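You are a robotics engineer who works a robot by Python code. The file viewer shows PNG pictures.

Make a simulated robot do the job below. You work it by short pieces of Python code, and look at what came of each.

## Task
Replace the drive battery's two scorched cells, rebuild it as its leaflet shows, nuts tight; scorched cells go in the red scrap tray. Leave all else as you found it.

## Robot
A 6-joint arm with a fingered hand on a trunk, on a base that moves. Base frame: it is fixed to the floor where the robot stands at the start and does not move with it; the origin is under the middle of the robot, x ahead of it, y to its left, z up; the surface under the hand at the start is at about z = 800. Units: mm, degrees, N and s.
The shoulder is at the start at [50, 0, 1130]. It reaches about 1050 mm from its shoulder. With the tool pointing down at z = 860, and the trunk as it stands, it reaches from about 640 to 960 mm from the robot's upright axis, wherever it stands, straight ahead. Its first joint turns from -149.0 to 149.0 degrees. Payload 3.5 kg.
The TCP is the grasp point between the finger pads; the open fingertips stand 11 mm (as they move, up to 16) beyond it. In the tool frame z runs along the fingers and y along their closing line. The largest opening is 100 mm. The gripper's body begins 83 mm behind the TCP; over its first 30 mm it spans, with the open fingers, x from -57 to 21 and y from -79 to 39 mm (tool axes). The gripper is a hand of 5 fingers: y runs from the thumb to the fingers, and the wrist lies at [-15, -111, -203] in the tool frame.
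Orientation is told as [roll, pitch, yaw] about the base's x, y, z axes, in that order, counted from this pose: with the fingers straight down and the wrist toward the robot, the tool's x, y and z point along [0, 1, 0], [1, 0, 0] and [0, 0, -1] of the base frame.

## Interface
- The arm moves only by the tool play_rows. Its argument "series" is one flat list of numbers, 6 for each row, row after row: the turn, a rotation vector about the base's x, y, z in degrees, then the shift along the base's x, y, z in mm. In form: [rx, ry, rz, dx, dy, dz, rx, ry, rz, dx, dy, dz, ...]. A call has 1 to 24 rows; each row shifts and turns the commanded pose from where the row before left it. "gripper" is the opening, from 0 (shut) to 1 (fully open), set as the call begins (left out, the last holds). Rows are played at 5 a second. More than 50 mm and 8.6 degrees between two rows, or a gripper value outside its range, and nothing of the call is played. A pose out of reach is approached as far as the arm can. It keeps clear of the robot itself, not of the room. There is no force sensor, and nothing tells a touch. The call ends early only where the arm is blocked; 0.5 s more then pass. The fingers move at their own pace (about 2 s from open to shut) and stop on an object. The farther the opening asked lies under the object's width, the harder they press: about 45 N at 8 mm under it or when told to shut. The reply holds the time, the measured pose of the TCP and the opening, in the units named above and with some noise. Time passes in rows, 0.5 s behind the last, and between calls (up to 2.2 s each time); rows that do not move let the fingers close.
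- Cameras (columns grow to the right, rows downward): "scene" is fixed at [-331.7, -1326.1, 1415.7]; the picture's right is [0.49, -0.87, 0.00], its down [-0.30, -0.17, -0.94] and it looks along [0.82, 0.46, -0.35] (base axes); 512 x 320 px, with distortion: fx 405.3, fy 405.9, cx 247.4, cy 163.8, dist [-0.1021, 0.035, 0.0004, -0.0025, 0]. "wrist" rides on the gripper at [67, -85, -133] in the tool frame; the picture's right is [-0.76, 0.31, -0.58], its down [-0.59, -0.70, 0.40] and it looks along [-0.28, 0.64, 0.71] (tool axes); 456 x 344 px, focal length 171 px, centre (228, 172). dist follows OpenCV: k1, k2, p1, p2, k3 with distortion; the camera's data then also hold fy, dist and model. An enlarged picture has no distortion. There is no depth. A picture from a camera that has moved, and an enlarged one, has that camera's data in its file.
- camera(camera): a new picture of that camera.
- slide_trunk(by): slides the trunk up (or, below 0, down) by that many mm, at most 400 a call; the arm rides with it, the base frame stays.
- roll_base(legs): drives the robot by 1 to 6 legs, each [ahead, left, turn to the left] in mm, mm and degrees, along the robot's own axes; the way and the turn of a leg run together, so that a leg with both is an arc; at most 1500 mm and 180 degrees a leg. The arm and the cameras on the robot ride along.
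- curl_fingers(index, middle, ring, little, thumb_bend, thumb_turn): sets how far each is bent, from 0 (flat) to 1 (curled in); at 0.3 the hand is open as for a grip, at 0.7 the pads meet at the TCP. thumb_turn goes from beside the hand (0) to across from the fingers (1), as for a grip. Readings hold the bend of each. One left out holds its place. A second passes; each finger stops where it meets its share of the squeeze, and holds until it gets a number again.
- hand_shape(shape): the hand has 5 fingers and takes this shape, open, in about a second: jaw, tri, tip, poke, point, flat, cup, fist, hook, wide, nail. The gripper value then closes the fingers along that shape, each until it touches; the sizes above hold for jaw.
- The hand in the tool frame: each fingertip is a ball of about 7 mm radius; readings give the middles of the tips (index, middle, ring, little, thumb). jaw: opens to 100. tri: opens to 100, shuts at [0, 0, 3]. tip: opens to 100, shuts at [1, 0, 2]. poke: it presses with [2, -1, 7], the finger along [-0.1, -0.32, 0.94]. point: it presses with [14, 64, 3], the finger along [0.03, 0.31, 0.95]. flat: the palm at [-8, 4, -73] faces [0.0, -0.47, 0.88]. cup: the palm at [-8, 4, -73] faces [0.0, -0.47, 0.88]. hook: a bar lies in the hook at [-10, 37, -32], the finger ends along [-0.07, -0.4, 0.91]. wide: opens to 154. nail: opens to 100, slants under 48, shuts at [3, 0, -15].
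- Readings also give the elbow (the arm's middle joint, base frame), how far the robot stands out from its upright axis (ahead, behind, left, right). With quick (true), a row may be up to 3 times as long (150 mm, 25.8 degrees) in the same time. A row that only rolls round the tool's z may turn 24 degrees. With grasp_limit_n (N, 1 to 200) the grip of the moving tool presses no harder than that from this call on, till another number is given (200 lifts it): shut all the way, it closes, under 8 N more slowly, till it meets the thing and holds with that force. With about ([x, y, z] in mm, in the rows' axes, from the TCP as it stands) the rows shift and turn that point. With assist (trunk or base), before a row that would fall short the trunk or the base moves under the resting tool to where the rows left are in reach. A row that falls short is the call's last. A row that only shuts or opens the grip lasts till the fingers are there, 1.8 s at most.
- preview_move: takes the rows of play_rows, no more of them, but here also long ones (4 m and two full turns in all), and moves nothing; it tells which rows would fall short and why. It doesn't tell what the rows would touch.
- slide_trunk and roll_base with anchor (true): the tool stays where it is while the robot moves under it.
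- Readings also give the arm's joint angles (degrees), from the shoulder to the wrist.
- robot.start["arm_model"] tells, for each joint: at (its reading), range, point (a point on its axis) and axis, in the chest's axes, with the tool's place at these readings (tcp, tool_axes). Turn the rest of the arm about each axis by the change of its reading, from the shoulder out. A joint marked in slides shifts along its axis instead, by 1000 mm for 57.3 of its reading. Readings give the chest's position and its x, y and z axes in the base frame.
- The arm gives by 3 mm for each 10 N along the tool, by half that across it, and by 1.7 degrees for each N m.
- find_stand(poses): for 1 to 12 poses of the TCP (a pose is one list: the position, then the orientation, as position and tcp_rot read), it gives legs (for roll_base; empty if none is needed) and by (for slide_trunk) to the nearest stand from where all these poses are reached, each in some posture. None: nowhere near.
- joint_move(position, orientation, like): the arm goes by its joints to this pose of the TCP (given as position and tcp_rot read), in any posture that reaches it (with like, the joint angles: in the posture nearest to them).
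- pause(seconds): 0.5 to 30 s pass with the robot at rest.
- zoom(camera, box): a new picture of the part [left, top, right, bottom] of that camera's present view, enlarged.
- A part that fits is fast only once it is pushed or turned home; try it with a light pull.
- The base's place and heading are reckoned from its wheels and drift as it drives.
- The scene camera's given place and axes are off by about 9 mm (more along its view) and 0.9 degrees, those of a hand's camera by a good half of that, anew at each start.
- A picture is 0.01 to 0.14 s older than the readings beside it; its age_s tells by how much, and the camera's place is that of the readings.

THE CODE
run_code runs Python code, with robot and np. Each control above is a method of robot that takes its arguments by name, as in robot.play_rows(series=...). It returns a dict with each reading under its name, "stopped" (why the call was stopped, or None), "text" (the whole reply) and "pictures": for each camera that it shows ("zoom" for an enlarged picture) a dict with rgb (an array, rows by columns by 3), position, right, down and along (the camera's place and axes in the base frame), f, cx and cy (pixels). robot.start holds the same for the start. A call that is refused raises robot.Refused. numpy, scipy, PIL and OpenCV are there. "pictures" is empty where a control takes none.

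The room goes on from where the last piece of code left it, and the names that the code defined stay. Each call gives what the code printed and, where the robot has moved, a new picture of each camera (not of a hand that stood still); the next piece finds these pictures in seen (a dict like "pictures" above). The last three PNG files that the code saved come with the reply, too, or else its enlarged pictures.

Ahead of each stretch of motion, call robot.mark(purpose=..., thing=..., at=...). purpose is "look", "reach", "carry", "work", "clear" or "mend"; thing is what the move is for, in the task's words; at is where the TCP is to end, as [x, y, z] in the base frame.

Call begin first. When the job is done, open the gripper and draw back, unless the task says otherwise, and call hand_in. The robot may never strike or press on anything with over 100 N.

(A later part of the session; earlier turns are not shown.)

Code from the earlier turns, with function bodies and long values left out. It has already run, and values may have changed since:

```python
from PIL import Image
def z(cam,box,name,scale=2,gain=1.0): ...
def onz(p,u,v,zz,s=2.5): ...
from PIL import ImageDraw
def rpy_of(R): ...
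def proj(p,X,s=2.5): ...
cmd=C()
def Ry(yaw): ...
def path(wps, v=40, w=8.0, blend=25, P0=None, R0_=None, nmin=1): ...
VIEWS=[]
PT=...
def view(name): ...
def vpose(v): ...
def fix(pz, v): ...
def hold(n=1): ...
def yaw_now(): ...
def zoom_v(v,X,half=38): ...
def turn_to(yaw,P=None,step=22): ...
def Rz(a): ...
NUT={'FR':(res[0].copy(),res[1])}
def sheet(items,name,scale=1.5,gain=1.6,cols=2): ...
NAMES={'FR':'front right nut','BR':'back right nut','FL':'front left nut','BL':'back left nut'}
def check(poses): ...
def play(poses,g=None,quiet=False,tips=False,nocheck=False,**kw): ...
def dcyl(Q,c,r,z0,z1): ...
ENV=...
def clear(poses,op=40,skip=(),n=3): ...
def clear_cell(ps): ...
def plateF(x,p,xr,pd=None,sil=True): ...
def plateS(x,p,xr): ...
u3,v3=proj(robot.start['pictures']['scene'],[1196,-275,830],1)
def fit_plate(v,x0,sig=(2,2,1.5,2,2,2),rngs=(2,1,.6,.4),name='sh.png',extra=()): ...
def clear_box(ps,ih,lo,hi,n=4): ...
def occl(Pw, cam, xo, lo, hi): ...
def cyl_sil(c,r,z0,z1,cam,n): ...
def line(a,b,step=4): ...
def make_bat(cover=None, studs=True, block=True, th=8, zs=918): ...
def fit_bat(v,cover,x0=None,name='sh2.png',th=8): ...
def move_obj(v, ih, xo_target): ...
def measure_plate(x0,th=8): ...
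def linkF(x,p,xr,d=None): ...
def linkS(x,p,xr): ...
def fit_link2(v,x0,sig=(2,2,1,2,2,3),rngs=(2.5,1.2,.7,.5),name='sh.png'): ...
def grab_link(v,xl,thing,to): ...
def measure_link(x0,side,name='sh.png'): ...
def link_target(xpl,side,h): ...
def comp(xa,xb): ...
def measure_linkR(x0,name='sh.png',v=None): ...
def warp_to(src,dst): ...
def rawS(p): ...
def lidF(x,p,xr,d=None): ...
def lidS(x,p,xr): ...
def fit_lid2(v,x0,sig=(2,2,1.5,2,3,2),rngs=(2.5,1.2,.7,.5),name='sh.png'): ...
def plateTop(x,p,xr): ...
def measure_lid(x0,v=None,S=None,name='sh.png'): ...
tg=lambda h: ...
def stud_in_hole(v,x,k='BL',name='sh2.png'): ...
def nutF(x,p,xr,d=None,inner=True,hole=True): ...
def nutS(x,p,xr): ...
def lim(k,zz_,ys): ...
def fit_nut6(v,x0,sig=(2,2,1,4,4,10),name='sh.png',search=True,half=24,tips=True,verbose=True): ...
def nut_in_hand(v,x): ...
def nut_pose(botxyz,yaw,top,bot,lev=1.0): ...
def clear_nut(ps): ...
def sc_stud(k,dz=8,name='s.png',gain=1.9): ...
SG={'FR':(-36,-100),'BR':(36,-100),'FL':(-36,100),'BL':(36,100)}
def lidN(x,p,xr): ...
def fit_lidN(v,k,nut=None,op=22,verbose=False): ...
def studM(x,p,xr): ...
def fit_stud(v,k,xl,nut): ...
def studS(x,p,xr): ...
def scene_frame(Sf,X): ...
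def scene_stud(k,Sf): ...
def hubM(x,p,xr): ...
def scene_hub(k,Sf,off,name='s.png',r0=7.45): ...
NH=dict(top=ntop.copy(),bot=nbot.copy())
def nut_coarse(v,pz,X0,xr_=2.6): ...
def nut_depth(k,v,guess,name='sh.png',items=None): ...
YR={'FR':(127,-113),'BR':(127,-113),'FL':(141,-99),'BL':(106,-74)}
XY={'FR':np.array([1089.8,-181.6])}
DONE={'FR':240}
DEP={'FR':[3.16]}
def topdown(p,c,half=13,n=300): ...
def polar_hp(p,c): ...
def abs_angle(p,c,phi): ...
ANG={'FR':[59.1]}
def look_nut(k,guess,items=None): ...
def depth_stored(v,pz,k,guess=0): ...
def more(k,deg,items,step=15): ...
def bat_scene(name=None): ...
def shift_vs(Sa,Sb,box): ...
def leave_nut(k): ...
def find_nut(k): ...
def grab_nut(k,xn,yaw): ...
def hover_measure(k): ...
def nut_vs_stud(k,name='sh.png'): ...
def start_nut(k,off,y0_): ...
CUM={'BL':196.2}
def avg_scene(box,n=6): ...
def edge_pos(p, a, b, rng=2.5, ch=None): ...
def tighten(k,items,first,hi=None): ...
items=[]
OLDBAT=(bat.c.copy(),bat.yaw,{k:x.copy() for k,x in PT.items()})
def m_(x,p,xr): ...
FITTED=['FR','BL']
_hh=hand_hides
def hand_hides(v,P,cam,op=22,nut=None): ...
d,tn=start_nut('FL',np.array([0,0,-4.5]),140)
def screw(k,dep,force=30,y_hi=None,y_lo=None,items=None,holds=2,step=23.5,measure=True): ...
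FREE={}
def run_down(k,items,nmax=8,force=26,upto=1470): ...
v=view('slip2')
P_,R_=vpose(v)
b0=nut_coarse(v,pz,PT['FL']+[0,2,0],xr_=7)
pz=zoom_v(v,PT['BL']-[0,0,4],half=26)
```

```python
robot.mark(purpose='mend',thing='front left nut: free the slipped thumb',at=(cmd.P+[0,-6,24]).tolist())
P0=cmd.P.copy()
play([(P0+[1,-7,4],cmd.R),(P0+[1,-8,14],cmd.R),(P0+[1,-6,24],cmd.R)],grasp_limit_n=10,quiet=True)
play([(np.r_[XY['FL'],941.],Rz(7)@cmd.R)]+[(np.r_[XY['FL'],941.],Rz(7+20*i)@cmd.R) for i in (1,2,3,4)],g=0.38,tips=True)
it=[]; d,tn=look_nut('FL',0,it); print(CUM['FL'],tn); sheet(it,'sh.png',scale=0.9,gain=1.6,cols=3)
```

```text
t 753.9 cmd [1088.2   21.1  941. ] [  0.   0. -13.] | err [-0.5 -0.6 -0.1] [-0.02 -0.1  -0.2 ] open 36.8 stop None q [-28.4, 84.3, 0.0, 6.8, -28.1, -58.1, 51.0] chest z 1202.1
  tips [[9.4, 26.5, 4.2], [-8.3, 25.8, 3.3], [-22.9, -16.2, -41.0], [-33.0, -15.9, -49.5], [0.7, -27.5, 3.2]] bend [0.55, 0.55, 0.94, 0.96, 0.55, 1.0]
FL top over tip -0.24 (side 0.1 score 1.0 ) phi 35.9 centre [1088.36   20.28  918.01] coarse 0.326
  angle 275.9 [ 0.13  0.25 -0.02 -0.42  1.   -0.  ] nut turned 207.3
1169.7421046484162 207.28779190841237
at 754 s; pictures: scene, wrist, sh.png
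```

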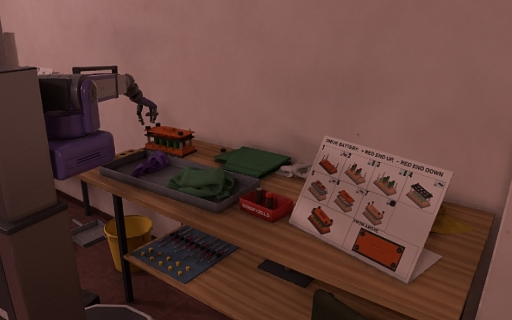

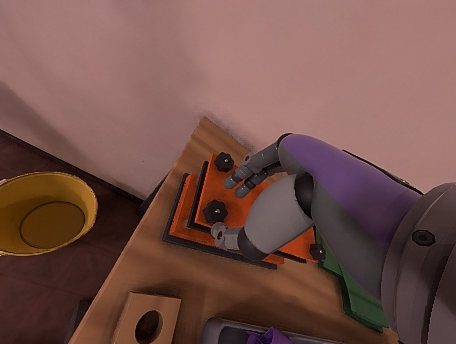

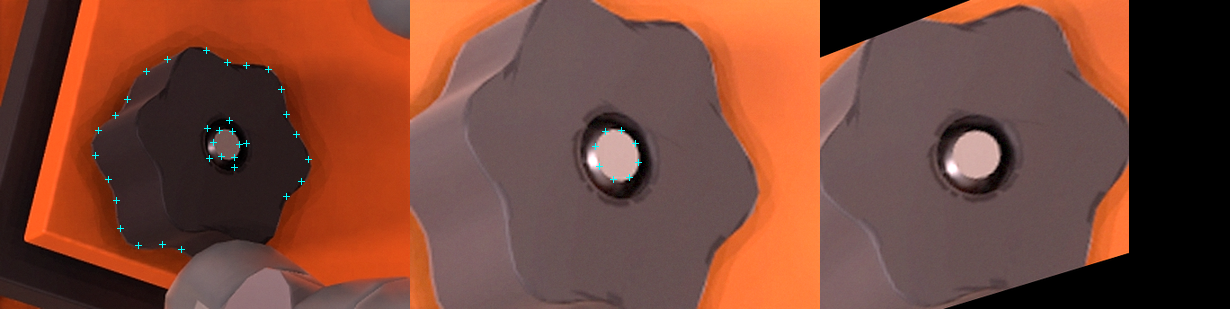

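```python
CUM['FL']+=tn; v=VIEWS[-1]; depth_stored(v,zoom_v(v,PT['FL'],half=26),'FL',-0.1)
def wind_down(k,psi_,zg=915.1):
    # roll back with open fingers, the last rows going down round the nut
    dz=cmd.P[2]-zg; n=int(np.ceil(dz/11)) if dz>2 else 0
    if n:
        ps=turn_to(psi_-7.5*n,None,step=23.5); P0=cmd.P.copy(); Pe=np.r_[XY[k],zg]
        ps+=[(P0+(Pe-P0)*f,Ry(psi_-7.5*(n-1-i))) for i,f in enumerate(np.sin(np.linspace(0,np.pi/2,n+1)[1:]))]
        play(ps,g=0.36,quiet=True)
    else: play(hold(1)+turn_to(psi_,np.r_[XY[k],zg],step=23.5),g=0.36,quiet=True)
def crank(k,items,goal=1565,first=40,lo=None):
    lo=YR[k][1] if lo is None else lo
    n=int(np.ceil(first/14)); play(hold(3)+[(cmd.P.copy(),Rz(-first*(i+1)/n)@cmd.R) for i in range(n)],g=0,grasp_limit_n=200,quiet=True); r=cmd.r
    print('  tips',[r['fingertips'][i] for i in(0,1,4)],'ring',r['bend'][2],'err',(np.array(r['position'])-cmd.P).round(1))
    d,tn=look_nut(k,-0.2,items); CUM[k]+=tn; lag=first-tn; print('  total',round(CUM[k]),'lag',round(lag))
    while CUM[k]<goal and yaw_now()-8>=lo:
        th=cmd.r['fingertips'][4]; zt=cmd.r['position'][2]-th[2]
        if lag>26 or th[0]<-8.5 or th[1]>-13.5 or zt>915.3: print('grip at its limit',th,zt); break
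        st=min(25 if lag<6 else 10,yaw_now()-lo,goal+4-CUM[k]); d,tn=more(k,st,items,step=12.5); CUM[k]+=tn; lag+=st-tn; print('  total',round(CUM[k]),'lag',round(lag))
robot.mark(purpose='work',thing='front left nut, tightened',at=[*XY['FL'],915.1])
wind_down('FL',110); items=[]; crank('FL',items)
sheet([it for i,it in enumerate(items) if i%3==0][-8:],'sh.png',scale=0.65,gain=2.2,cols=4)
```

```text
FLt FL top over tip -0.12 side 0.13 r 2.0 sc 9.8 angle 276.3 [-0.15  0.31 -0.   -0.09  1.    0.08]
  tips [[9.3, 10.4, 2.4], [-10.5, 12.7, 3.2], [-2.9, -14.6, 1.9]] ring 1.0 err [-1.1 -1.1 -2.2]
FL top over tip -0.24 (side 0 score 1.13 ) phi 1.6 centre [1087.64   19.38  917.8 ] coarse 0.243
  angle 241.6 [ 0.06  0.25 -0.   -0.02  1.   -0.2 ] nut turned 34.3
  total 1411 lag 6
  tips [[10.2, 11.2, 3.3], [-10.1, 10.8, 2.6], [-1.7, -14.4, 0.7]] err [-0.6 -1.6 -2.6] yaw 44.9 cmd 45.0 hand turned 25
FL top over tip -0.44 (side 0 score 0.92 ) phi 36.6 centre [1086.98   19.14  917.8 ] coarse 0.238
  angle 216.6 [ 0.17  0.01 -0.15  1.   -0.31  0.09] nut turned 25.0
  total 1436 lag 6
  tips [[10.2, 11.2, 3.3], [-10.1, 10.8, 2.6], [-1.3, -13.9, 1.2]] err [-0.8 -1.8 -2.6] yaw 19.9 cmd 20.0 hand turned 25
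FL top over tip 0.16 (side -0.3 score 0.32 ) phi 7.0 centre [1086.81   20.78  917.8 ] coarse 0.222
  angle 307.0 [-0.08  0.69 -0.09 -0.03 -0.6   1.  ] nut turned 269.6
  total 1706 lag -239
at 762 s; pictures: scene, wrist, sh.png
```

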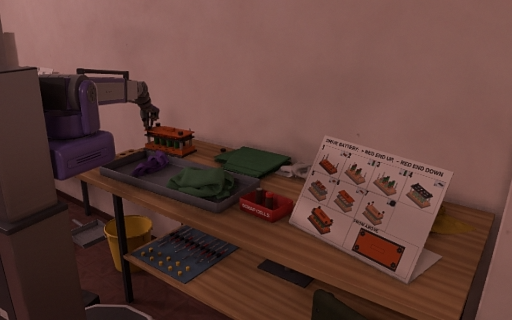

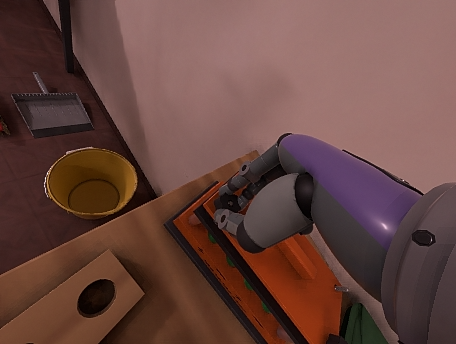

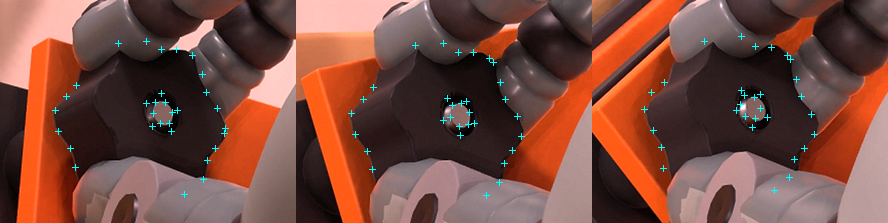

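```python
def look_nut(k,guess,items=None,expect=None):
    v=view(k+'t'); v['load']=1; it=[]
    d,phi,c=nut_depth(k,v,guess,name=None,items=it); DEP.setdefault(k,[]).append(d)
    a,s=abs_angle(it[1][0],c,phi)
    if expect is not None:
        turned=(ANG[k][-1]-phi-(expect-8)+30)%60-30+(expect-8); a=(ANG[k][-1]-turned)%360
    else: turned=(ANG[k][-1]-a+15)%360-15 if ANG.get(k) else None
    ANG.setdefault(k,[]).append(a); print('  angle',round(a,1),s,'nut turned',None if turned is None else round(turned,1))
    if items is not None: items+=it+[(dict(rgb=np.clip(topdown(it[1][0],c,n=344),0,255)),[])]
    return d,turned
def more(k,deg,items,step=15):
    n=int(np.ceil(deg/step)); play([(cmd.P.copy(),Rz(-deg*(i+1)/n)@cmd.R) for i in range(n)],quiet=True); DONE[k]+=deg; r=cmd.r
    print('  tips',[r['fingertips'][i] for i in(0,1,4)],'err',(np.array(r['position'])-cmd.P).round(1),'yaw',r['tcp_rot'][2],'cmd',round(yaw_now(),1),'hand turned',deg)
    return look_nut(k,-0.3,items,expect=deg)
def crank_on(k,items,lag,goal=1565,lo=None):
    lo=YR[k][1] if lo is None else lo
    while CUM[k]<goal and yaw_now()-8>=lo:
        th=cmd.r['fingertips'][4]; zt=cmd.r['position'][2]-th[2]
        if lag>26 or th[0]<-8.5 or th[1]>-12.8 or zt>915.3: print('grip at its limit',th,zt); break
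        st=min(22 if lag<9 else 10,yaw_now()-lo,goal+4-CUM[k]); d,tn=more(k,st,items,step=11); CUM[k]+=tn; lag+=st-tn; print('  total',round(CUM[k]),'lag',round(lag))
    return lag
ANG['FL'].pop(); CUM['FL']=1436.3; items=[]
d,tn=look_nut('FL',-0.3,items,expect=25); CUM['FL']+=tn
lag=crank_on('FL',items,6+25-tn)
sheet([it for i,it in enumerate(items) if i%3==0][-8:],'sh.png',scale=0.65,gain=2.2,cols=4)
```

```text
FL top over tip -0.28 (side 0.3 score 0.16 ) phi 19.1 centre [1087.03   19.55  917.7 ] coarse 0.267
  angle 199.1 [-0.7  -1.21  0.54  0.25 -0.18  1.  ] nut turned 17.5
  tips [[7.9, 13.6, 2.8], [-9.7, 9.1, 2.8], [0.4, -14.4, 2.5]] err [ 0.5 -2.3 -1.7] yaw 10.1 cmd 10.0 hand turned 10
FL top over tip -0.8 (side 0.2 score 0.34 ) phi 0.5 centre [1087.53   19.5   917.7 ] coarse 0.205
  angle 180.5 [-0.29 -0.44  0.36  1.    0.49 -0.57] nut turned 18.6
  total 1472 lag 5
  tips [[7.2, 12.9, 3.9], [-9.2, 6.6, 2.4], [5.0, -14.7, 1.7]] err [-0.6 -4.6 -1.5] yaw -11.9 cmd -12.0 hand turned 22
FL top over tip -0.8 (side 0.1 score 0.83 ) phi 24.0 centre [1087.24   20.26  917.7 ] coarse 0.167
  angle 144.0 [-0.03 -0.04  1.    0.08 -0.17  0.15] nut turned 36.4
  total 1509 lag -10
  tips [[8.7, 12.9, 3.1], [-9.8, 8.2, 3.1], [2.0, -15.0, 2.4]] err [-0.4 -3.  -0.3] yaw -34.0 cmd -34.0 hand turned 22
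FL top over tip -0.8 (side 0 score 0.72 ) phi 8.5 centre [1088.09   20.03  917.7 ] coarse 0.209
  angle 128.5 [-0.11 -0.    1.    0.14 -0.17  0.08] nut turned 15.6
  total 1524 lag -3
  tips [[9.2, 10.7, 3.2], [-8.6, 11.4, 2.8], [-5.7, -14.2, 2.1]] err [-0.4 -2.  -0.9] yaw -55.8 cmd -56.0 hand turned 22
FL top over tip -0.8 (side -0.1 score 0.81 ) phi 3.5 centre [1087.75   19.86  917.71] coarse 0.249
  angle 123.5 [ 0.02 -0.04  1.    0.11 -0.11  0.15] nut turned 5.0
  total 1529 lag 14
  tips [[8.8, 10.5, 3.0], [-10.4, 10.4, 2.4], [-5.5, -13.4, 0.5]] err [-0.3 -1.7 -1. ] yaw -66.0 cmd -66.0 hand turned 10
FL top over tip -0.8 (side -0.2 score 0.88 ) phi 56.7 centre [1087.22   20.75  917.7 ] coarse 0.258
  angle 116.7 [-0.06  1.    0.12 -0.24  0.18 -0.02] nut turned 6.8
  total 1536 lag 17
  tips [[8.8, 10.9, 3.0], [-9.2, 10.9, 2.6], [-4.8, -15.5, 0.6]] err [-0.6 -1.9 -1. ] yaw -75.7 cmd -76.0 hand turned 10
FL top over tip -0.8 (side -0.1 score 0.9 ) phi 47.5 centre [1087.77   20.52  917.71] coarse 0.259
  angle 107.5 [-0.    1.    0.02 -0.16  0.14 -0.01] nut turned 9.2
  total 1545 lag 18
  tips [[8.8, 10.9, 3.0], [-9.2, 10.9, 2.6], [-4.1, -13.4, 0.6]] err [ 0.  -0.8 -0.9] yaw -85.7 cmd -86.0 hand turned 10
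FL top over tip -0.8 (side -0.1 score 0.8 ) phi 36.1 centre [1088.54   20.76  917.7 ] coarse 0.231
  angle 96.1 [-0.03  1.    0.11 -0.08  0.13  0.07] nut turned 11.4
  total 1557 lag 17
  tips [[8.8, 10.9, 3.0], [-9.2, 10.9, 2.6], [-4.1, -13.4, 0.6]] err [ 0.3 -0.6 -1.1] yaw -95.6 cmd -96.0 hand turned 10
FL top over tip -0.8 (side -0.1 score 0.82 ) phi 27.3 centre [1088.31   20.21  917.71] coarse 0.228
  angle 87.3 [ 0.01  1.    0.11 -0.14  0.14  0.07] nut turned 8.8
  total 1566 lag 18
at 775 s; pictures: scene, wrist, sh.png
```

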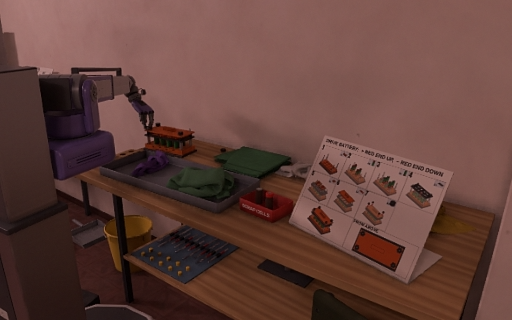

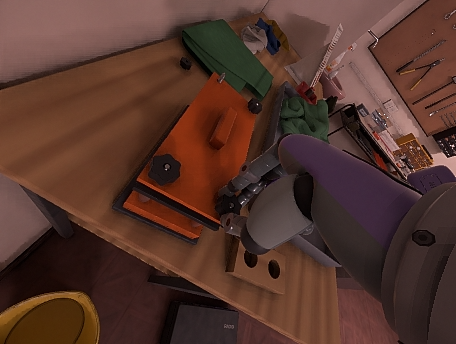

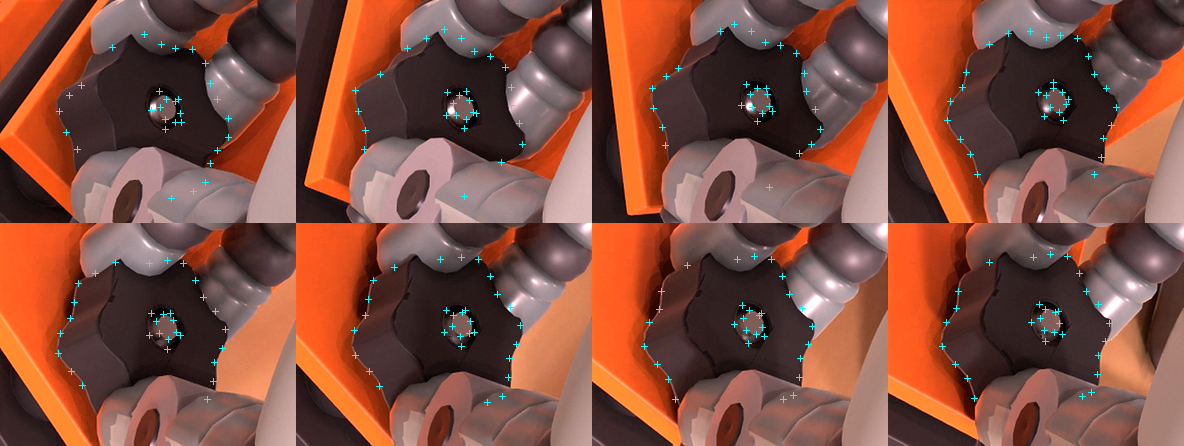

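```python
def leave_nut(k):
    robot.mark(purpose='clear',thing=NAMES[k],at=(cmd.P+[0,0,28]).tolist())
    play(hold(2),g=0.40,quiet=True)
    v=view(k+'free'); nut_depth(k,v,-0.4,name=None); depth_stored(v,zoom_v(v,PT[k],half=26),k,-0.4)
    play([(cmd.P+[0,0,7],cmd.R),(cmd.P+[0,0,26],cmd.R)],tips=True)
    it=[]; look_nut(k,-0.4,it,expect=8); v=VIEWS[-1]; depth_stored(v,zoom_v(v,PT[k],half=26),k,-0.4); sheet(it,'sh2.png',scale=0.9,gain=1.6,cols=3)
leave_nut('FL'); FITTED.append('FL'); ENV['nutFL']=(lambda c:(lambda Q:dcyl(Q,c,13.4,902,918)))(PT['FL'][:2].copy())
v=VIEWS[-1]; nut_depth('BL',v,-0.4,name=None); depth_stored(v,zoom_v(v,PT['BL'],half=26),'BL',-0.4)
```

```text
FL top over tip -0.4 (side 0.1 score 0.77 ) phi 28.6 centre [1088.84   20.71  917.61] coarse 0.334
FLfree FL top over tip 0.17 side 0.28 r 2.3 sc 8.4 angle 89.3 [ 0.11  1.   -0.03  0.    0.09 -0.07]
t 777.2 cmd [1088.2   21.1  941.1] [  0.   0. -96.] | err [ 0.1 -0.7 -2.1] [ 0.09 -0.11  0.2 ] open 41.6 stop None q [-31.3, 85.5, 0.0, 15.1, -30.1, -107.2, 123.7] chest z 1202.4
  tips [[9.3, 26.4, 3.0], [-8.5, 28.0, 3.5], [-23.8, -16.6, -40.5], [-34.1, -16.4, -48.7], [0.7, -29.1, 2.9]] bend [0.54, 0.54, 0.94, 0.96, 0.54, 1.0]
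FL top over tip -0.36 (side 0.1 score 0.86 ) phi 29.0 centre [1087.9    20.34  917.61] coarse 0.342
  angle 89.0 [ 0.03  1.   -0.11  0.06  0.07 -0.03] nut turned -1.7
FLt FL top over tip -0.4 side 0.0 r 2.0 sc 8.8 angle 89.2 [ 0.18  1.   -0.09  0.04  0.11 -0.1 ]
BL top over tip -0.36 (side 0 score 1.03 ) phi 49.5 centre [1159.86   20.17  917.61] coarse 0.328
FLt BL top over tip -0.39 side -0.02 r 2.0 sc 10.1 angle 109.4 [ 0.14  1.   -0.08 -0.07  0.15 -0.12]
at 777 s; pictures: scene, wrist, sh2.png
```

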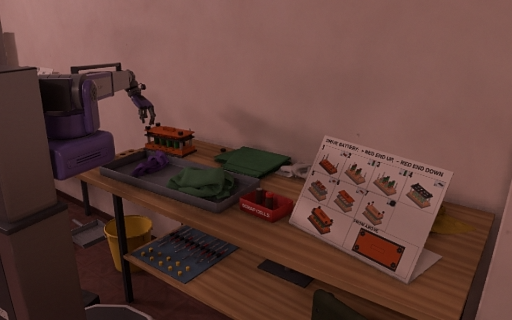

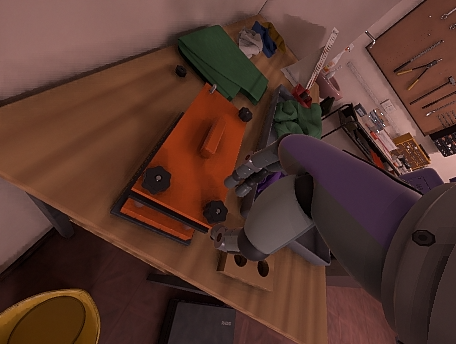

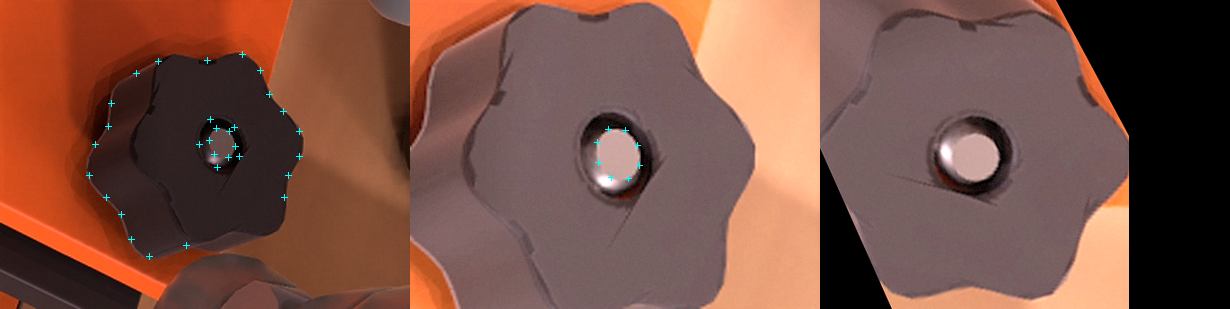

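```python
PTnew={k_:x.copy() for k_,x in PT.items()}
for k_ in SG: PT[k_]=OLDBAT[2][k_].copy()
ims=[]
try:
    for vv_,g_ in zip(VIEWS[3:8],(-0.3,-0.3,0,0.2,0.2)):
        pz=vv_['z']['FR']; c=depth_stored(vv_,pz,'FR',g_); ims.append(np.clip(topdown(pz,c)*3.0,0,255)); print('    hand yaw',round(rpy_of(vv_['R'])[2]))
finally:
    for k_ in SG: PT[k_]=PTnew[k_]
Image.fromarray(np.concatenate(ims,1).astype('uint8')).save('td.png')
```

```text
atFR FR top over tip -0.34 side 0.01 r 1.95 sc 9.2 angle 206.1 [ 0.55  0.16 -0.44  1.    0.22  0.32]
    hand yaw -93
gripFR FR top over tip -0.34 side -0.05 r 1.95 sc 10.5 angle 202.7 [ 0.43 -0.05 -0.37  1.   -0.15  0.76]
    hand yaw -93
FR90 FR top over tip -0.08 side 0.01 r 1.95 sc 7.8 angle 290.2 [-0.15  0.18  0.25 -0.04  1.    0.33]
    hand yaw -3
FR180 FR top over tip -0.01 side -0.07 r 2.0 sc 12.8 angle 28.9 [ 1.   -0.03  0.01 -0.04  0.1   0.06]
    hand yaw 87
FRback1 FR top over tip 0.21 side 0.02 r 2.0 sc 11.0 angle 38.2 [ 1.   -0.02 -0.26  0.09 -0.02 -0.08]
    hand yaw -93
at 777 s; pictures: td.png
```

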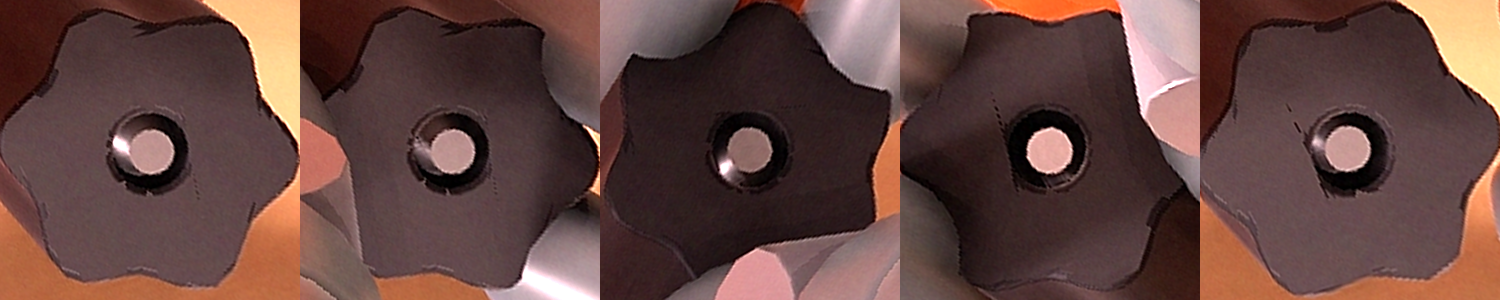

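```python
Xn=NUT['BR'][0]; yw_=41
robot.mark(purpose='reach',thing=NAMES['BR'],at=[Xn[0],Xn[1],813])
ps=path([(cmd.P+[10,-20,12],Ry(-87)),([1205,-245,952],Ry(-5)),([Xn[0],Xn[1],885],Ry(28)),([Xn[0],Xn[1],840],Ry(yw_))],v=40,w=8.3,blend=20)
clear(ps,op=40,n=4); clear([(np.r_[Xn[:2],813],Ry(yw_))],op=40,n=4,skip=('tBR',)); print(len(ps))
play(ps,g=0.38)
v,xn=find_nut('BR')
```

```text
[('tBR', (np.float64(15.9), 17, 5)), ('wall', (np.float64(16.2), 17, 20)), ('nutFL', (np.float64(18.3), 0, 5)), ('cloth', (np.float64(21.2), 17, 6))]
[('table', (np.float64(1.5), 0, 5)), ('cloth', (np.float64(9.7), 0, 7)), ('wall', (np.float64(16.2), 0, 20)), ('nutFR', (np.float64(112.2), 0, 28))]
18
t 782.0 cmd [1239.4 -313.5  840. ] [ 0.  0. 41.] | err [ 0.2  1.1 -0.1] [-0.15 -0.13  0.  ] open 35.8 stop None q [11.3, 77.7, 0.0, 15.2, 34.1, -57.9, -65.9] chest z 1202.1
n 2 inl 2 x [1241.96 -311.98  817.     -0.      0.      5.77] sd [0.97 0.35 0.03 0.15 0.15 4.66]
at 782 s; pictures: scene, wrist, sh.png
```

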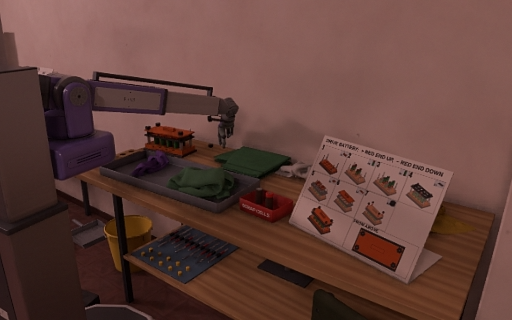

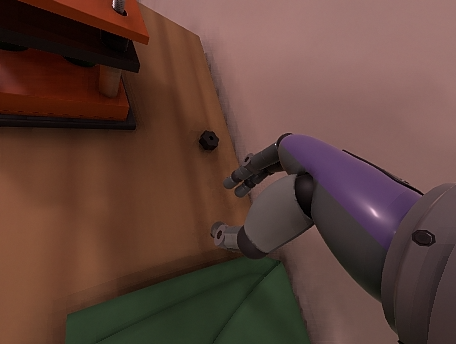

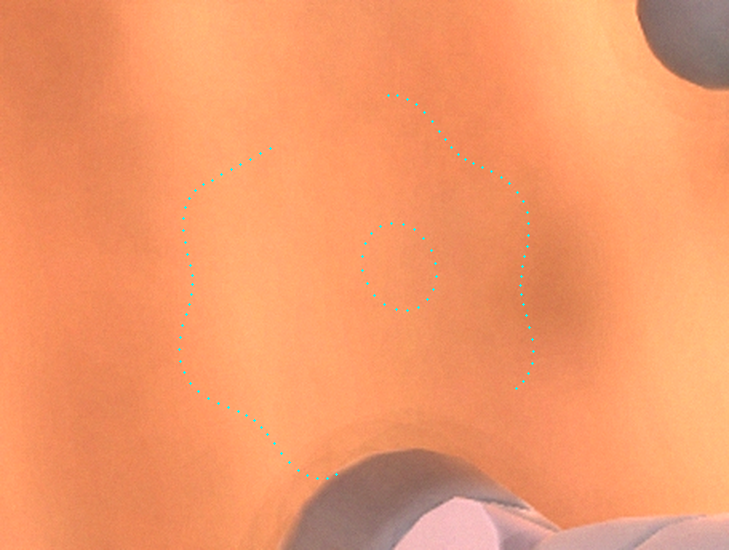

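```python
pf=fix(v['pic'],v); Xg=onz(pf,209,139,815,s=1); print(Xg)
pz=zoom_v(v,Xg,half=30); Image.fromarray(np.clip(np.asarray(pz['rgb'])*2.2,0,255).astype('uint8')).resize((912,688),Image.LANCZOS).save('sh.png')
tiles=[]
for vv_ in VIEWS:
    t_=vv_['rd']['time_s']
    if t_<600: continue
    p=fix(vv_['pic'],vv_); mid=(Xg+NUT['BR'][0])/2; uv=proj(p,mid,1)
    if (mid-p['position'])@p['along']>30 and 20<uv[0]<436 and 20<uv[1]<324 and not _hh(vv_,np.array([Xg,NUT['BR'][0]]),p['position'],30).any():
        im=Image.fromarray(np.clip(topdown(p,np.r_[mid[:2],812],half=80,n=200)*1.8,0,255).astype('uint8')); ImageDraw.Draw(im).text((3,3),'%s %.0f'%(vv_['name'],t_),fill=(255,255,0)); tiles.append(im)
print(len(tiles)); tiles=[tiles[i] for i in sorted(set(np.linspace(0,len(tiles)-1,24).round().astype(int)))]
Sx=Image.new('RGB',(1200,800))
for i,im in enumerate(tiles): Sx.paste(im,((i%6)*200,(i//6)*200))
Sx.save('td.png')
```

```text
[1269.3  -220.52  815.  ]
Traceback (most recent call last):
  File "code214", line 5, in <module>
    t_=vv_['rd']['time_s']
       ~~~~~~~~~^^^^^^^^^^
KeyError: 'time_s'
at 782 s; pictures: sh.png
```

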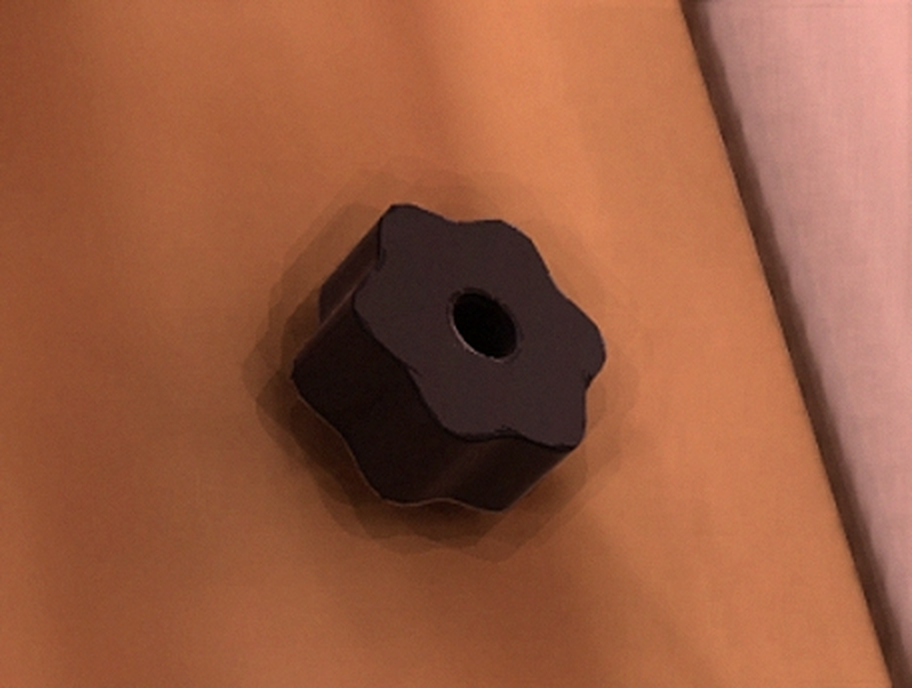

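```python
tiles=[]
for vv_ in VIEWS:
    t_=vv_['rd'].get('time_s',0)
    if t_<600: continue
    p=fix(vv_['pic'],vv_); mid=(Xg+NUT['BR'][0])/2; uv=proj(p,mid,1)
    if (mid-p['position'])@p['along']>30 and 20<uv[0]<436 and 20<uv[1]<324 and not _hh(vv_,np.array([Xg,NUT['BR'][0]]),p['position'],30).any():
        im=Image.fromarray(np.clip(topdown(p,np.r_[mid[:2],812],half=80,n=200)*1.8,0,255).astype('uint8')); ImageDraw.Draw(im).text((3,3),'%s %.0f'%(vv_['name'],t_),fill=(255,255,0)); tiles.append(im)
print(len(tiles)); tiles=[tiles[i] for i in sorted(set(np.linspace(0,len(tiles)-1,24).round().astype(int)))]
Sx=Image.new('RGB',(1200,800))
for i,im in enumerate(tiles): Sx.paste(im,((i%6)*200,(i//6)*200))
Sx.save('td.png')
```

```text
27
at 782 s; pictures: td.png
```

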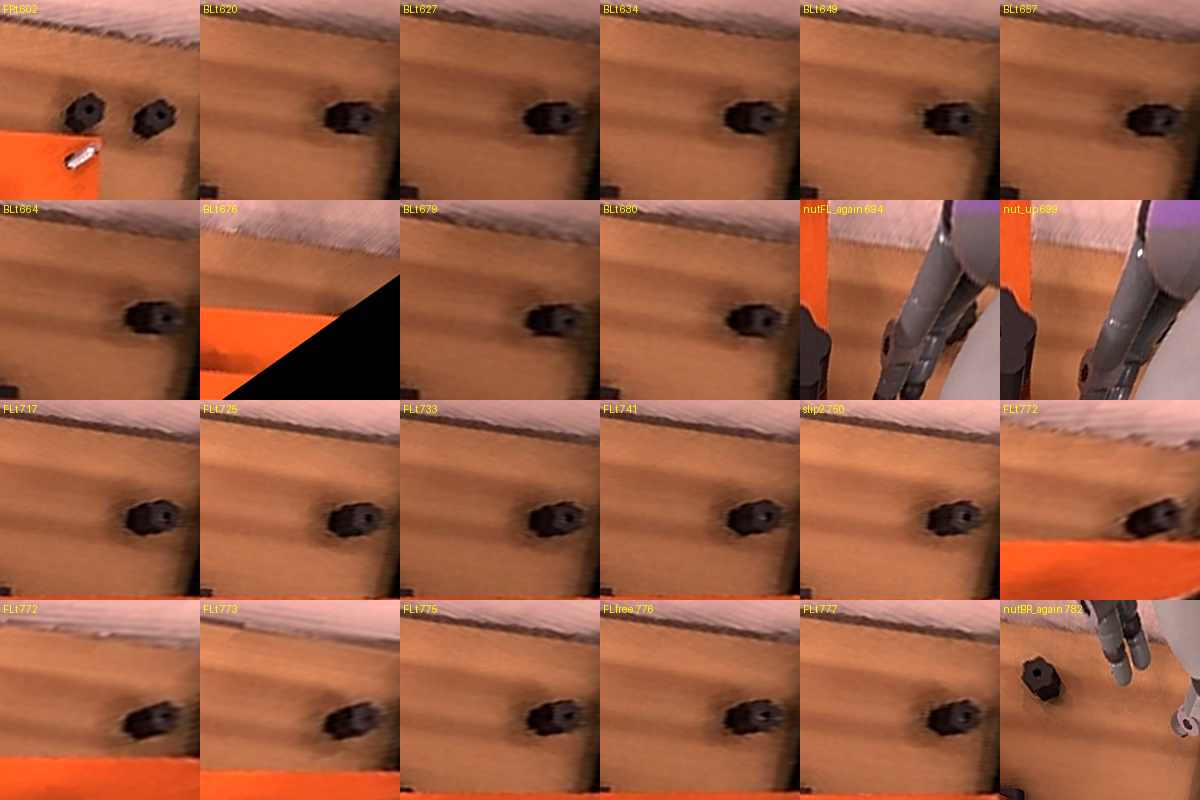

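```python
X0=np.r_[Xg[:2],817.]; pz=zoom_v(v,X0-[0,0,4],half=26); b0=nut_coarse(v,pz,X0,xr_=5)
xn,_,m=fit_nut6(v,np.r_[b0[1],0,0,b0[2]],sig=(1,1,.03,.15,.15,5),search=False)
NUT['BR']=(xn[:3].copy(),xn[5]%60); ENV['tBR']=(lambda c:(lambda Q:dcyl(Q,c,13.4,801,817)))(xn[:2].copy())
for ps_ in (-60,-45,-30,-15,0,15): print(ps_,end=' '); clear([(np.r_[xn[:2],813],Ry(ps_))],op=40,n=3,skip=('tBR','table'))
now=robot.camera(camera='scene')['pictures']['scene']; st0=robot.start['pictures']['scene']
a=np.asarray(st0['rgb']).astype(float); b=np.asarray(now['rgb']).astype(float)
im=np.concatenate([a[110:250,70:330],b[110:250,70:330]],0)*1.6
Image.fromarray(np.clip(im,0,255).astype('uint8')).resize((1040,1120),Image.LANCZOS).save('cmp.png')
print(cmd.r['text'])
```

```text
n 114 inl 113 x [1271.43 -220.04  817.      0.03   -0.01   51.85] sd [0.05 0.05 0.03 0.15 0.14 0.48]
-60 [('wall', (np.float64(20.6), 0, 4)), ('lid', (np.float64(31.2), 0, 25)), ('studBR', (np.float64(34.3), 0, 25))]
-45 [('wall', (np.float64(15.1), 0, 2)), ('lid', (np.float64(24.1), 0, 25)), ('studBR', (np.float64(27.2), 0, 26))]
-30 [('wall', (np.float64(11.0), 0, 2)), ('lid', (np.float64(21.0), 0, 25)), ('studBR', (np.float64(23.0), 0, 26))]
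-15 [('wall', (np.float64(9.4), 0, 2)), ('lid', (np.float64(24.3), 0, 25)), ('studBR', (np.float64(28.0), 0, 26))]
0 [('wall', (np.float64(10.3), 0, 2)), ('studBR', (np.float64(28.4), 0, 28)), ('lid', (np.float64(32.0), 0, 28))]
15 [('wall', (np.float64(10.9), 0, 20)), ('studBR', (np.float64(16.2), 0, 28)), ('lid', (np.float64(32.0), 0, 28))]
time_s: 782.0
position: [1239.6, -312.4, 839.9]
tcp_rot: [-0.2, 0.0, 41.0]
opening: 35.8
shape: tri
bend: [0.54, 0.54, 0.94, 0.95, 0.56, 1.0]
fingertips: [[8.5, 26.0, 4.8], [-7.1, 26.2, 4.1], [-23.8, -16.6, -40.5], [-32.6, -16.1, -48.0], [-0.2, -26.1, 3.8]]
joint angles: [11.3, 77.7, 0.0, 15.2, 34.1, -57.9, -65.9]
elbow: [1067.5, -376.9, 1067.7]
joints allow a turn about the tool's z of: [140.0, -30.0]
trunk travel left (down, up): [-700.0, 10.0]
robot x, y, heading: [396.3, -254.4, -0.1]
stands out: [896.0, 347.0, 318.0, 318.0]
chest position: [401.8, -253.6, 1202.1]
chest axes: [[1.0, -0.0012, -0.0011], [0.0012, 1.0, -0.0004], [0.0011, 0.0004, 1.0]]
at 782 s; pictures: sh.png, cmp.png
```

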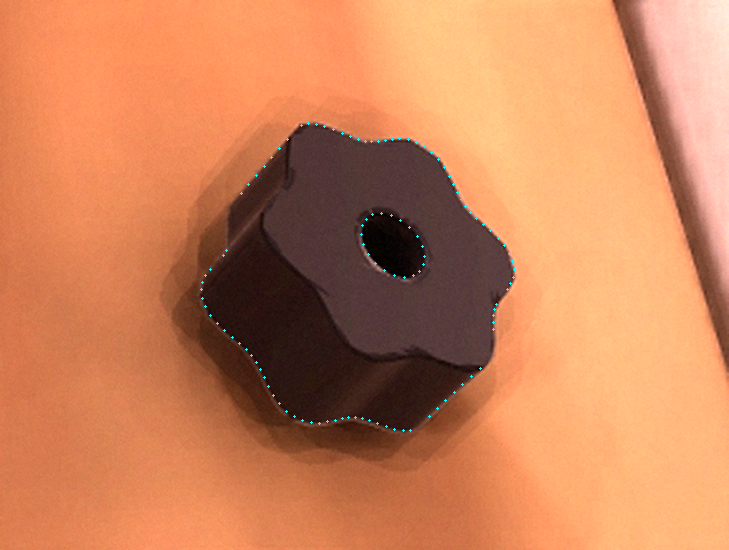

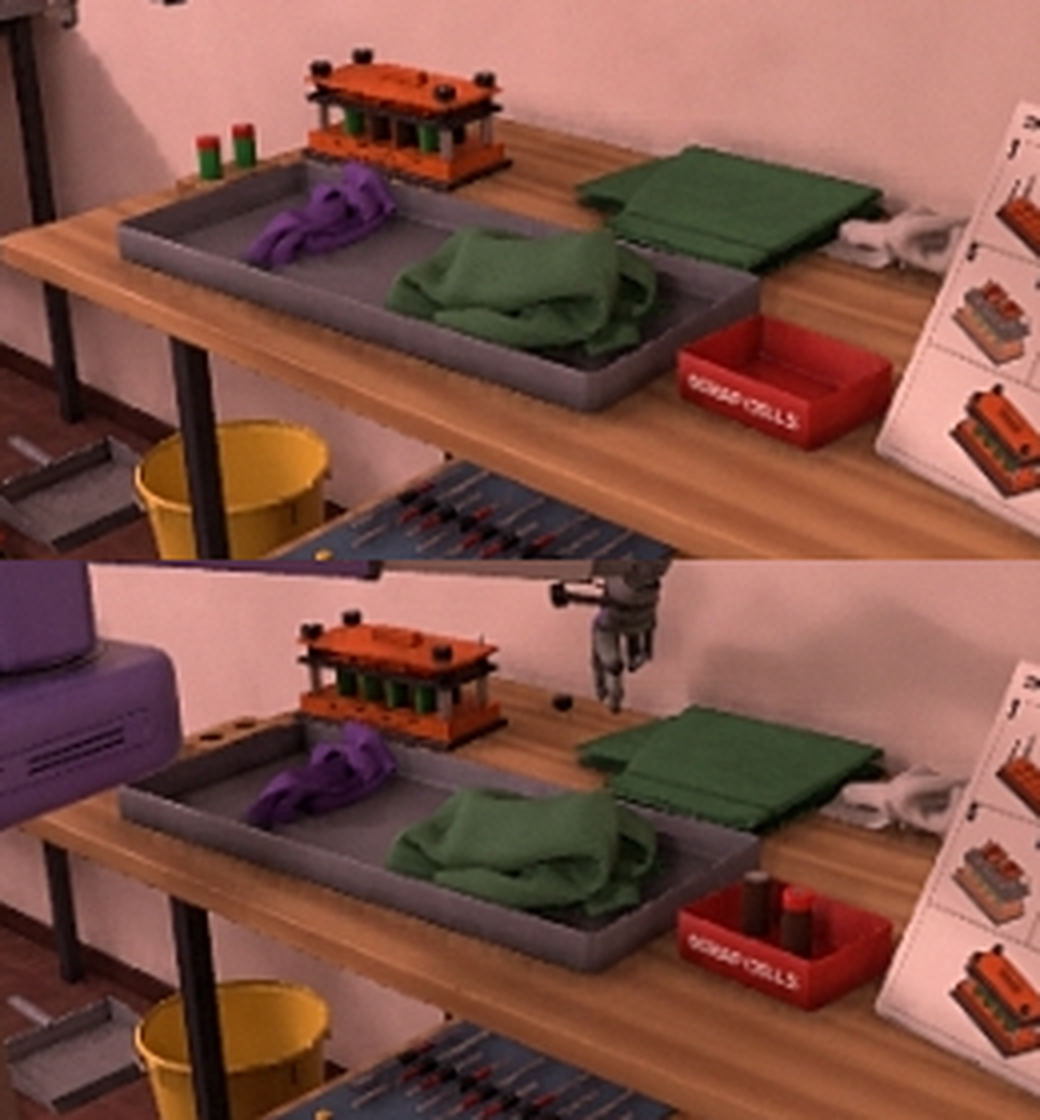

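```python
Xn=NUT['BR'][0]; yw_=-22
robot.mark(purpose='mend',thing='back right nut, found at a new place',at=[Xn[0],Xn[1],813])
ps=path([([1250,-270,858],Ry(8)),([Xn[0]-2,Xn[1]-2,852],Ry(-17)),([Xn[0],Xn[1],838],Ry(yw_))],v=22,w=8.0,blend=12)
clear(ps,op=40,n=4); print(len(ps))
play(ps)
v,xn=find_nut('BR')
S=z('scene',[u3-30,v3-42,u3+54,v3+10],'s.png',scale=2,gain=1.8)
```

```text
[('wall', (np.float64(9.8), 8, 2)), ('tBR', (np.float64(14.2), 8, 5)), ('table', (np.float64(26.5), 8, 5)), ('cloth', (np.float64(28.5), 0, 6))]
9
t 784.2 cmd [1271.4 -220.   838. ] [  0.   0. -22.] | err [-1.9 -0.7  1.1] [-0.06  0.13  0.  ] open 35.8 stop None q [-5.0, 77.3, 0.0, 14.4, -22.4, -45.8, 38.1] chest z 1202.1
n 96 inl 96 x [1270.28 -219.62  817.01    0.      0.01   51.59] sd [0.05 0.05 0.03 0.15 0.15 0.49]
at 784 s; pictures: scene, wrist, sh.png, s.png
```

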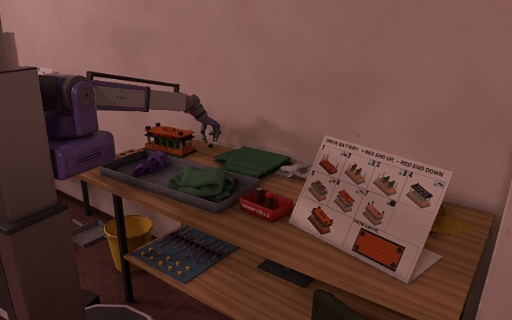

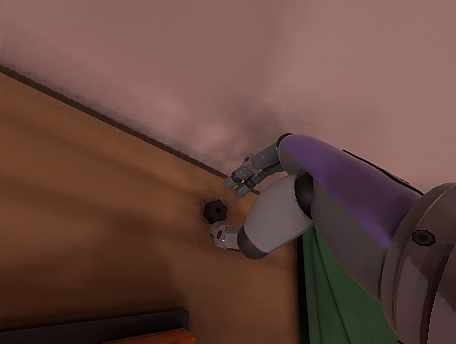

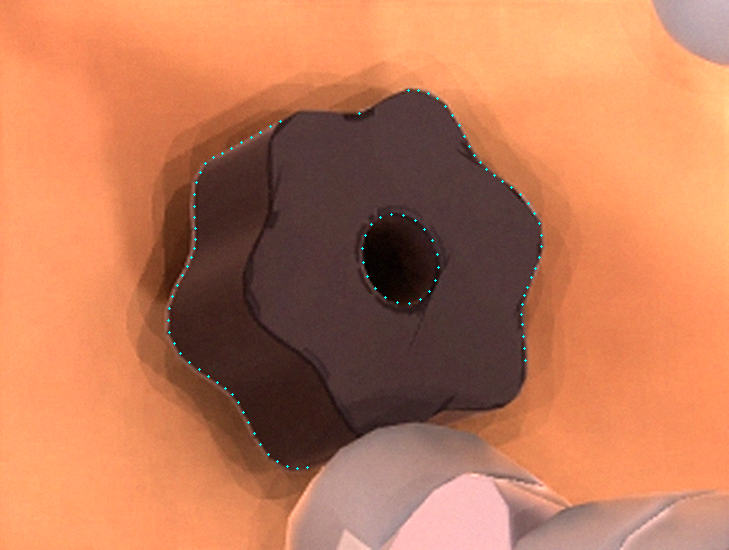

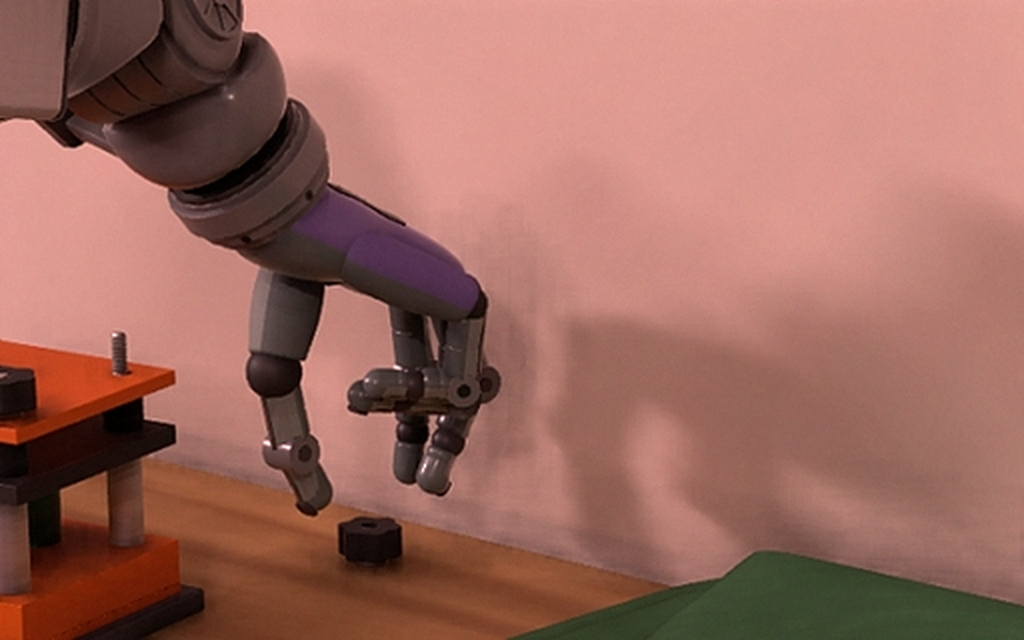

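```python
v,xn2=grab_nut('BR',xn,-22); ntop,nbot=NH['top'],NH['bot']
Hs=nut_pose(np.r_[PT['BR'][:2]+[0.8,0.0],937],127,ntop,nbot,0.6)
ps=path([([1252,-220,890],Ry(-10)),([1212,-205,950],Ry(30)),([1172,-185,956],Ry(95)),Hs],v=30,w=8.3,blend=14)
clear(ps,op=24,n=3); clear_nut(ps); print(len(ps)); ok=check(ps); print(ok)
```

```text
t 786.8 cmd [1271.4 -220.1  813.3] [  0.   0. -22.] | err [-1.5 -0.6  1.1] [-0.19  0.07  0.1 ] open 18.1 stop None q [-4.9, 75.5, 0.0, 14.7, -23.0, -44.0, 38.8] chest z 1202.1
  tips [[9.2, 13.9, 4.7], [-8.1, 14.0, 4.2], [-23.2, -18.3, -47.6], [-31.7, -17.8, -56.0], [-0.2, -18.4, 3.4]] bend [0.65, 0.65, 0.98, 1.0, 0.61, 1.0]
top in tool z -3.35
t 787.8 cmd [1271.4 -220.1  835.3] [  0.   0. -22.] | err [-1.1 -0.  -0.9] [-0.19  0.07  0.1 ] open 16.4 stop None q [-5.0, 77.1, 0.0, 14.4, -22.4, -45.5, 38.0] chest z 1202.1
  tips [[9.2, 13.9, 4.7], [-8.1, 14.0, 4.2], [-23.5, -20.1, -54.9], [-32.4, -16.3, -63.2], [-0.2, -18.4, 3.4]] bend [0.64, 0.65, 1.0, 1.0, 0.61, 1.0]
n 83 inl 83 x [1268.95 -218.11  839.07   -0.72    1.62   54.51] sd [0.09 0.12 0.14 0.71 0.71 0.72]
nut in hand: top [ 1.2  -1.78 -3.43] bottom [ 0.78 -1.68 12.56] tilt [-1.5   0.36] phase 16.4
[('wall', (np.float64(19.0), 0, 2)), ('studBR', (np.float64(24.1), 19, 5)), ('lid', (np.float64(34.2), 1, 8))]
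[('studBR', (11.5, 19)), ('lid', (27.5, 19)), ('table', (27.7, 0))]
20
True
at 788 s; pictures: scene, wrist, sh.png
```

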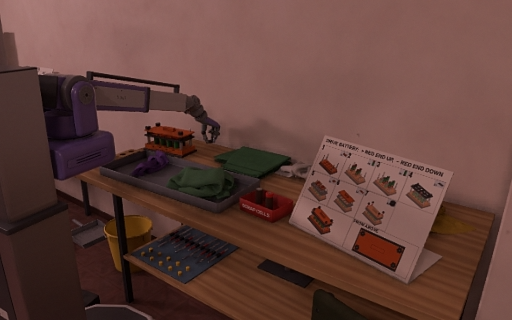

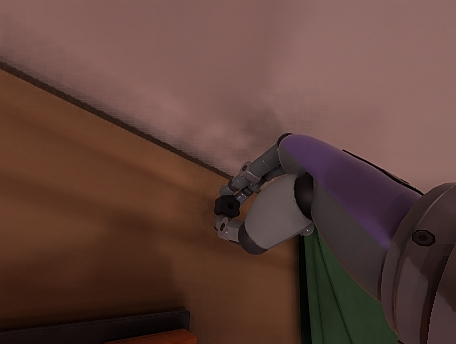

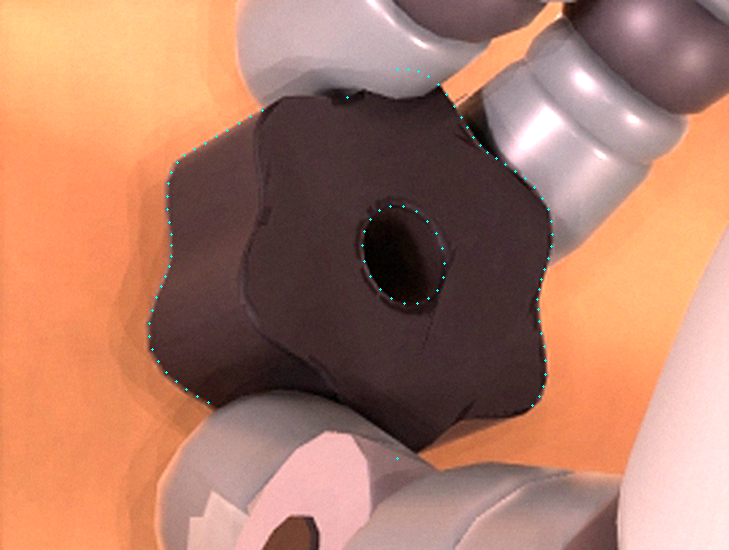

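```python
play(ps,tips=True)
v,xn3,off,xh,l_,xst=hover_measure('BR')
nut_depth('FR',v,-0.35,name=None); depth_stored(v,zoom_v(v,PT['FR'],half=26),'FR',-0.35)
```

```text
t 792.2 cmd [1160.1 -177.2  949.5] [  0.9   0.2 127. ] | err [-1.3  1.  -0.8] [-0.1  -0.33  0.1 ] open 14.6 stop None q [0.0, 86.4, 0.0, 17.7, 29.7, -108.4, -122.9] chest z 1202.1
  tips [[8.7, 12.6, 2.4], [-10.0, 12.8, 3.6], [-23.5, -20.1, -54.9], [-32.4, -16.3, -63.2], [-1.0, -19.3, 3.2]] bend [0.65, 0.65, 1.0, 1.0, 0.62, 1.0]
nut in hand: top [ 1.15 -2.3  -3.4 ] bottom [ 0.93 -2.17 12.59] tilt [-0.79  0.45] phase 17.5
n 179 inl 178 x [1124.96  -80.62  901.21   -0.2     0.1    -0.09] sd [0.1  0.1  0.29 0.15 0.14 0.06]
stud [1159.95 -179.74  917.81] circle [1159.89 -179.67  917.81] 5.2 in lid frame [-0.89  0.88 16.31]
nut tilt [ 0.03 -0.11] hub underside vs stud tip [-0.33  0.93 18.62]
scene stud [ 1.29 -0.78] [0.05 0.18]
scene: hub lateral -1.44 height 18.62 score 0.71 | wrist lateral -0.94 height 18.62
FR top over tip -0.28 (side 0.1 score 1.25 ) phi 40.9 centre [1087.75 -179.79  917.66] coarse 0.327
nut_hover FR top over tip -0.26 side 0.07 r 2.0 sc 15.9 angle 40.9 [ 1.   -0.1   0.01  0.11 -0.08  0.2 ]
at 792 s; pictures: scene, wrist, s.png, sh.png
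```

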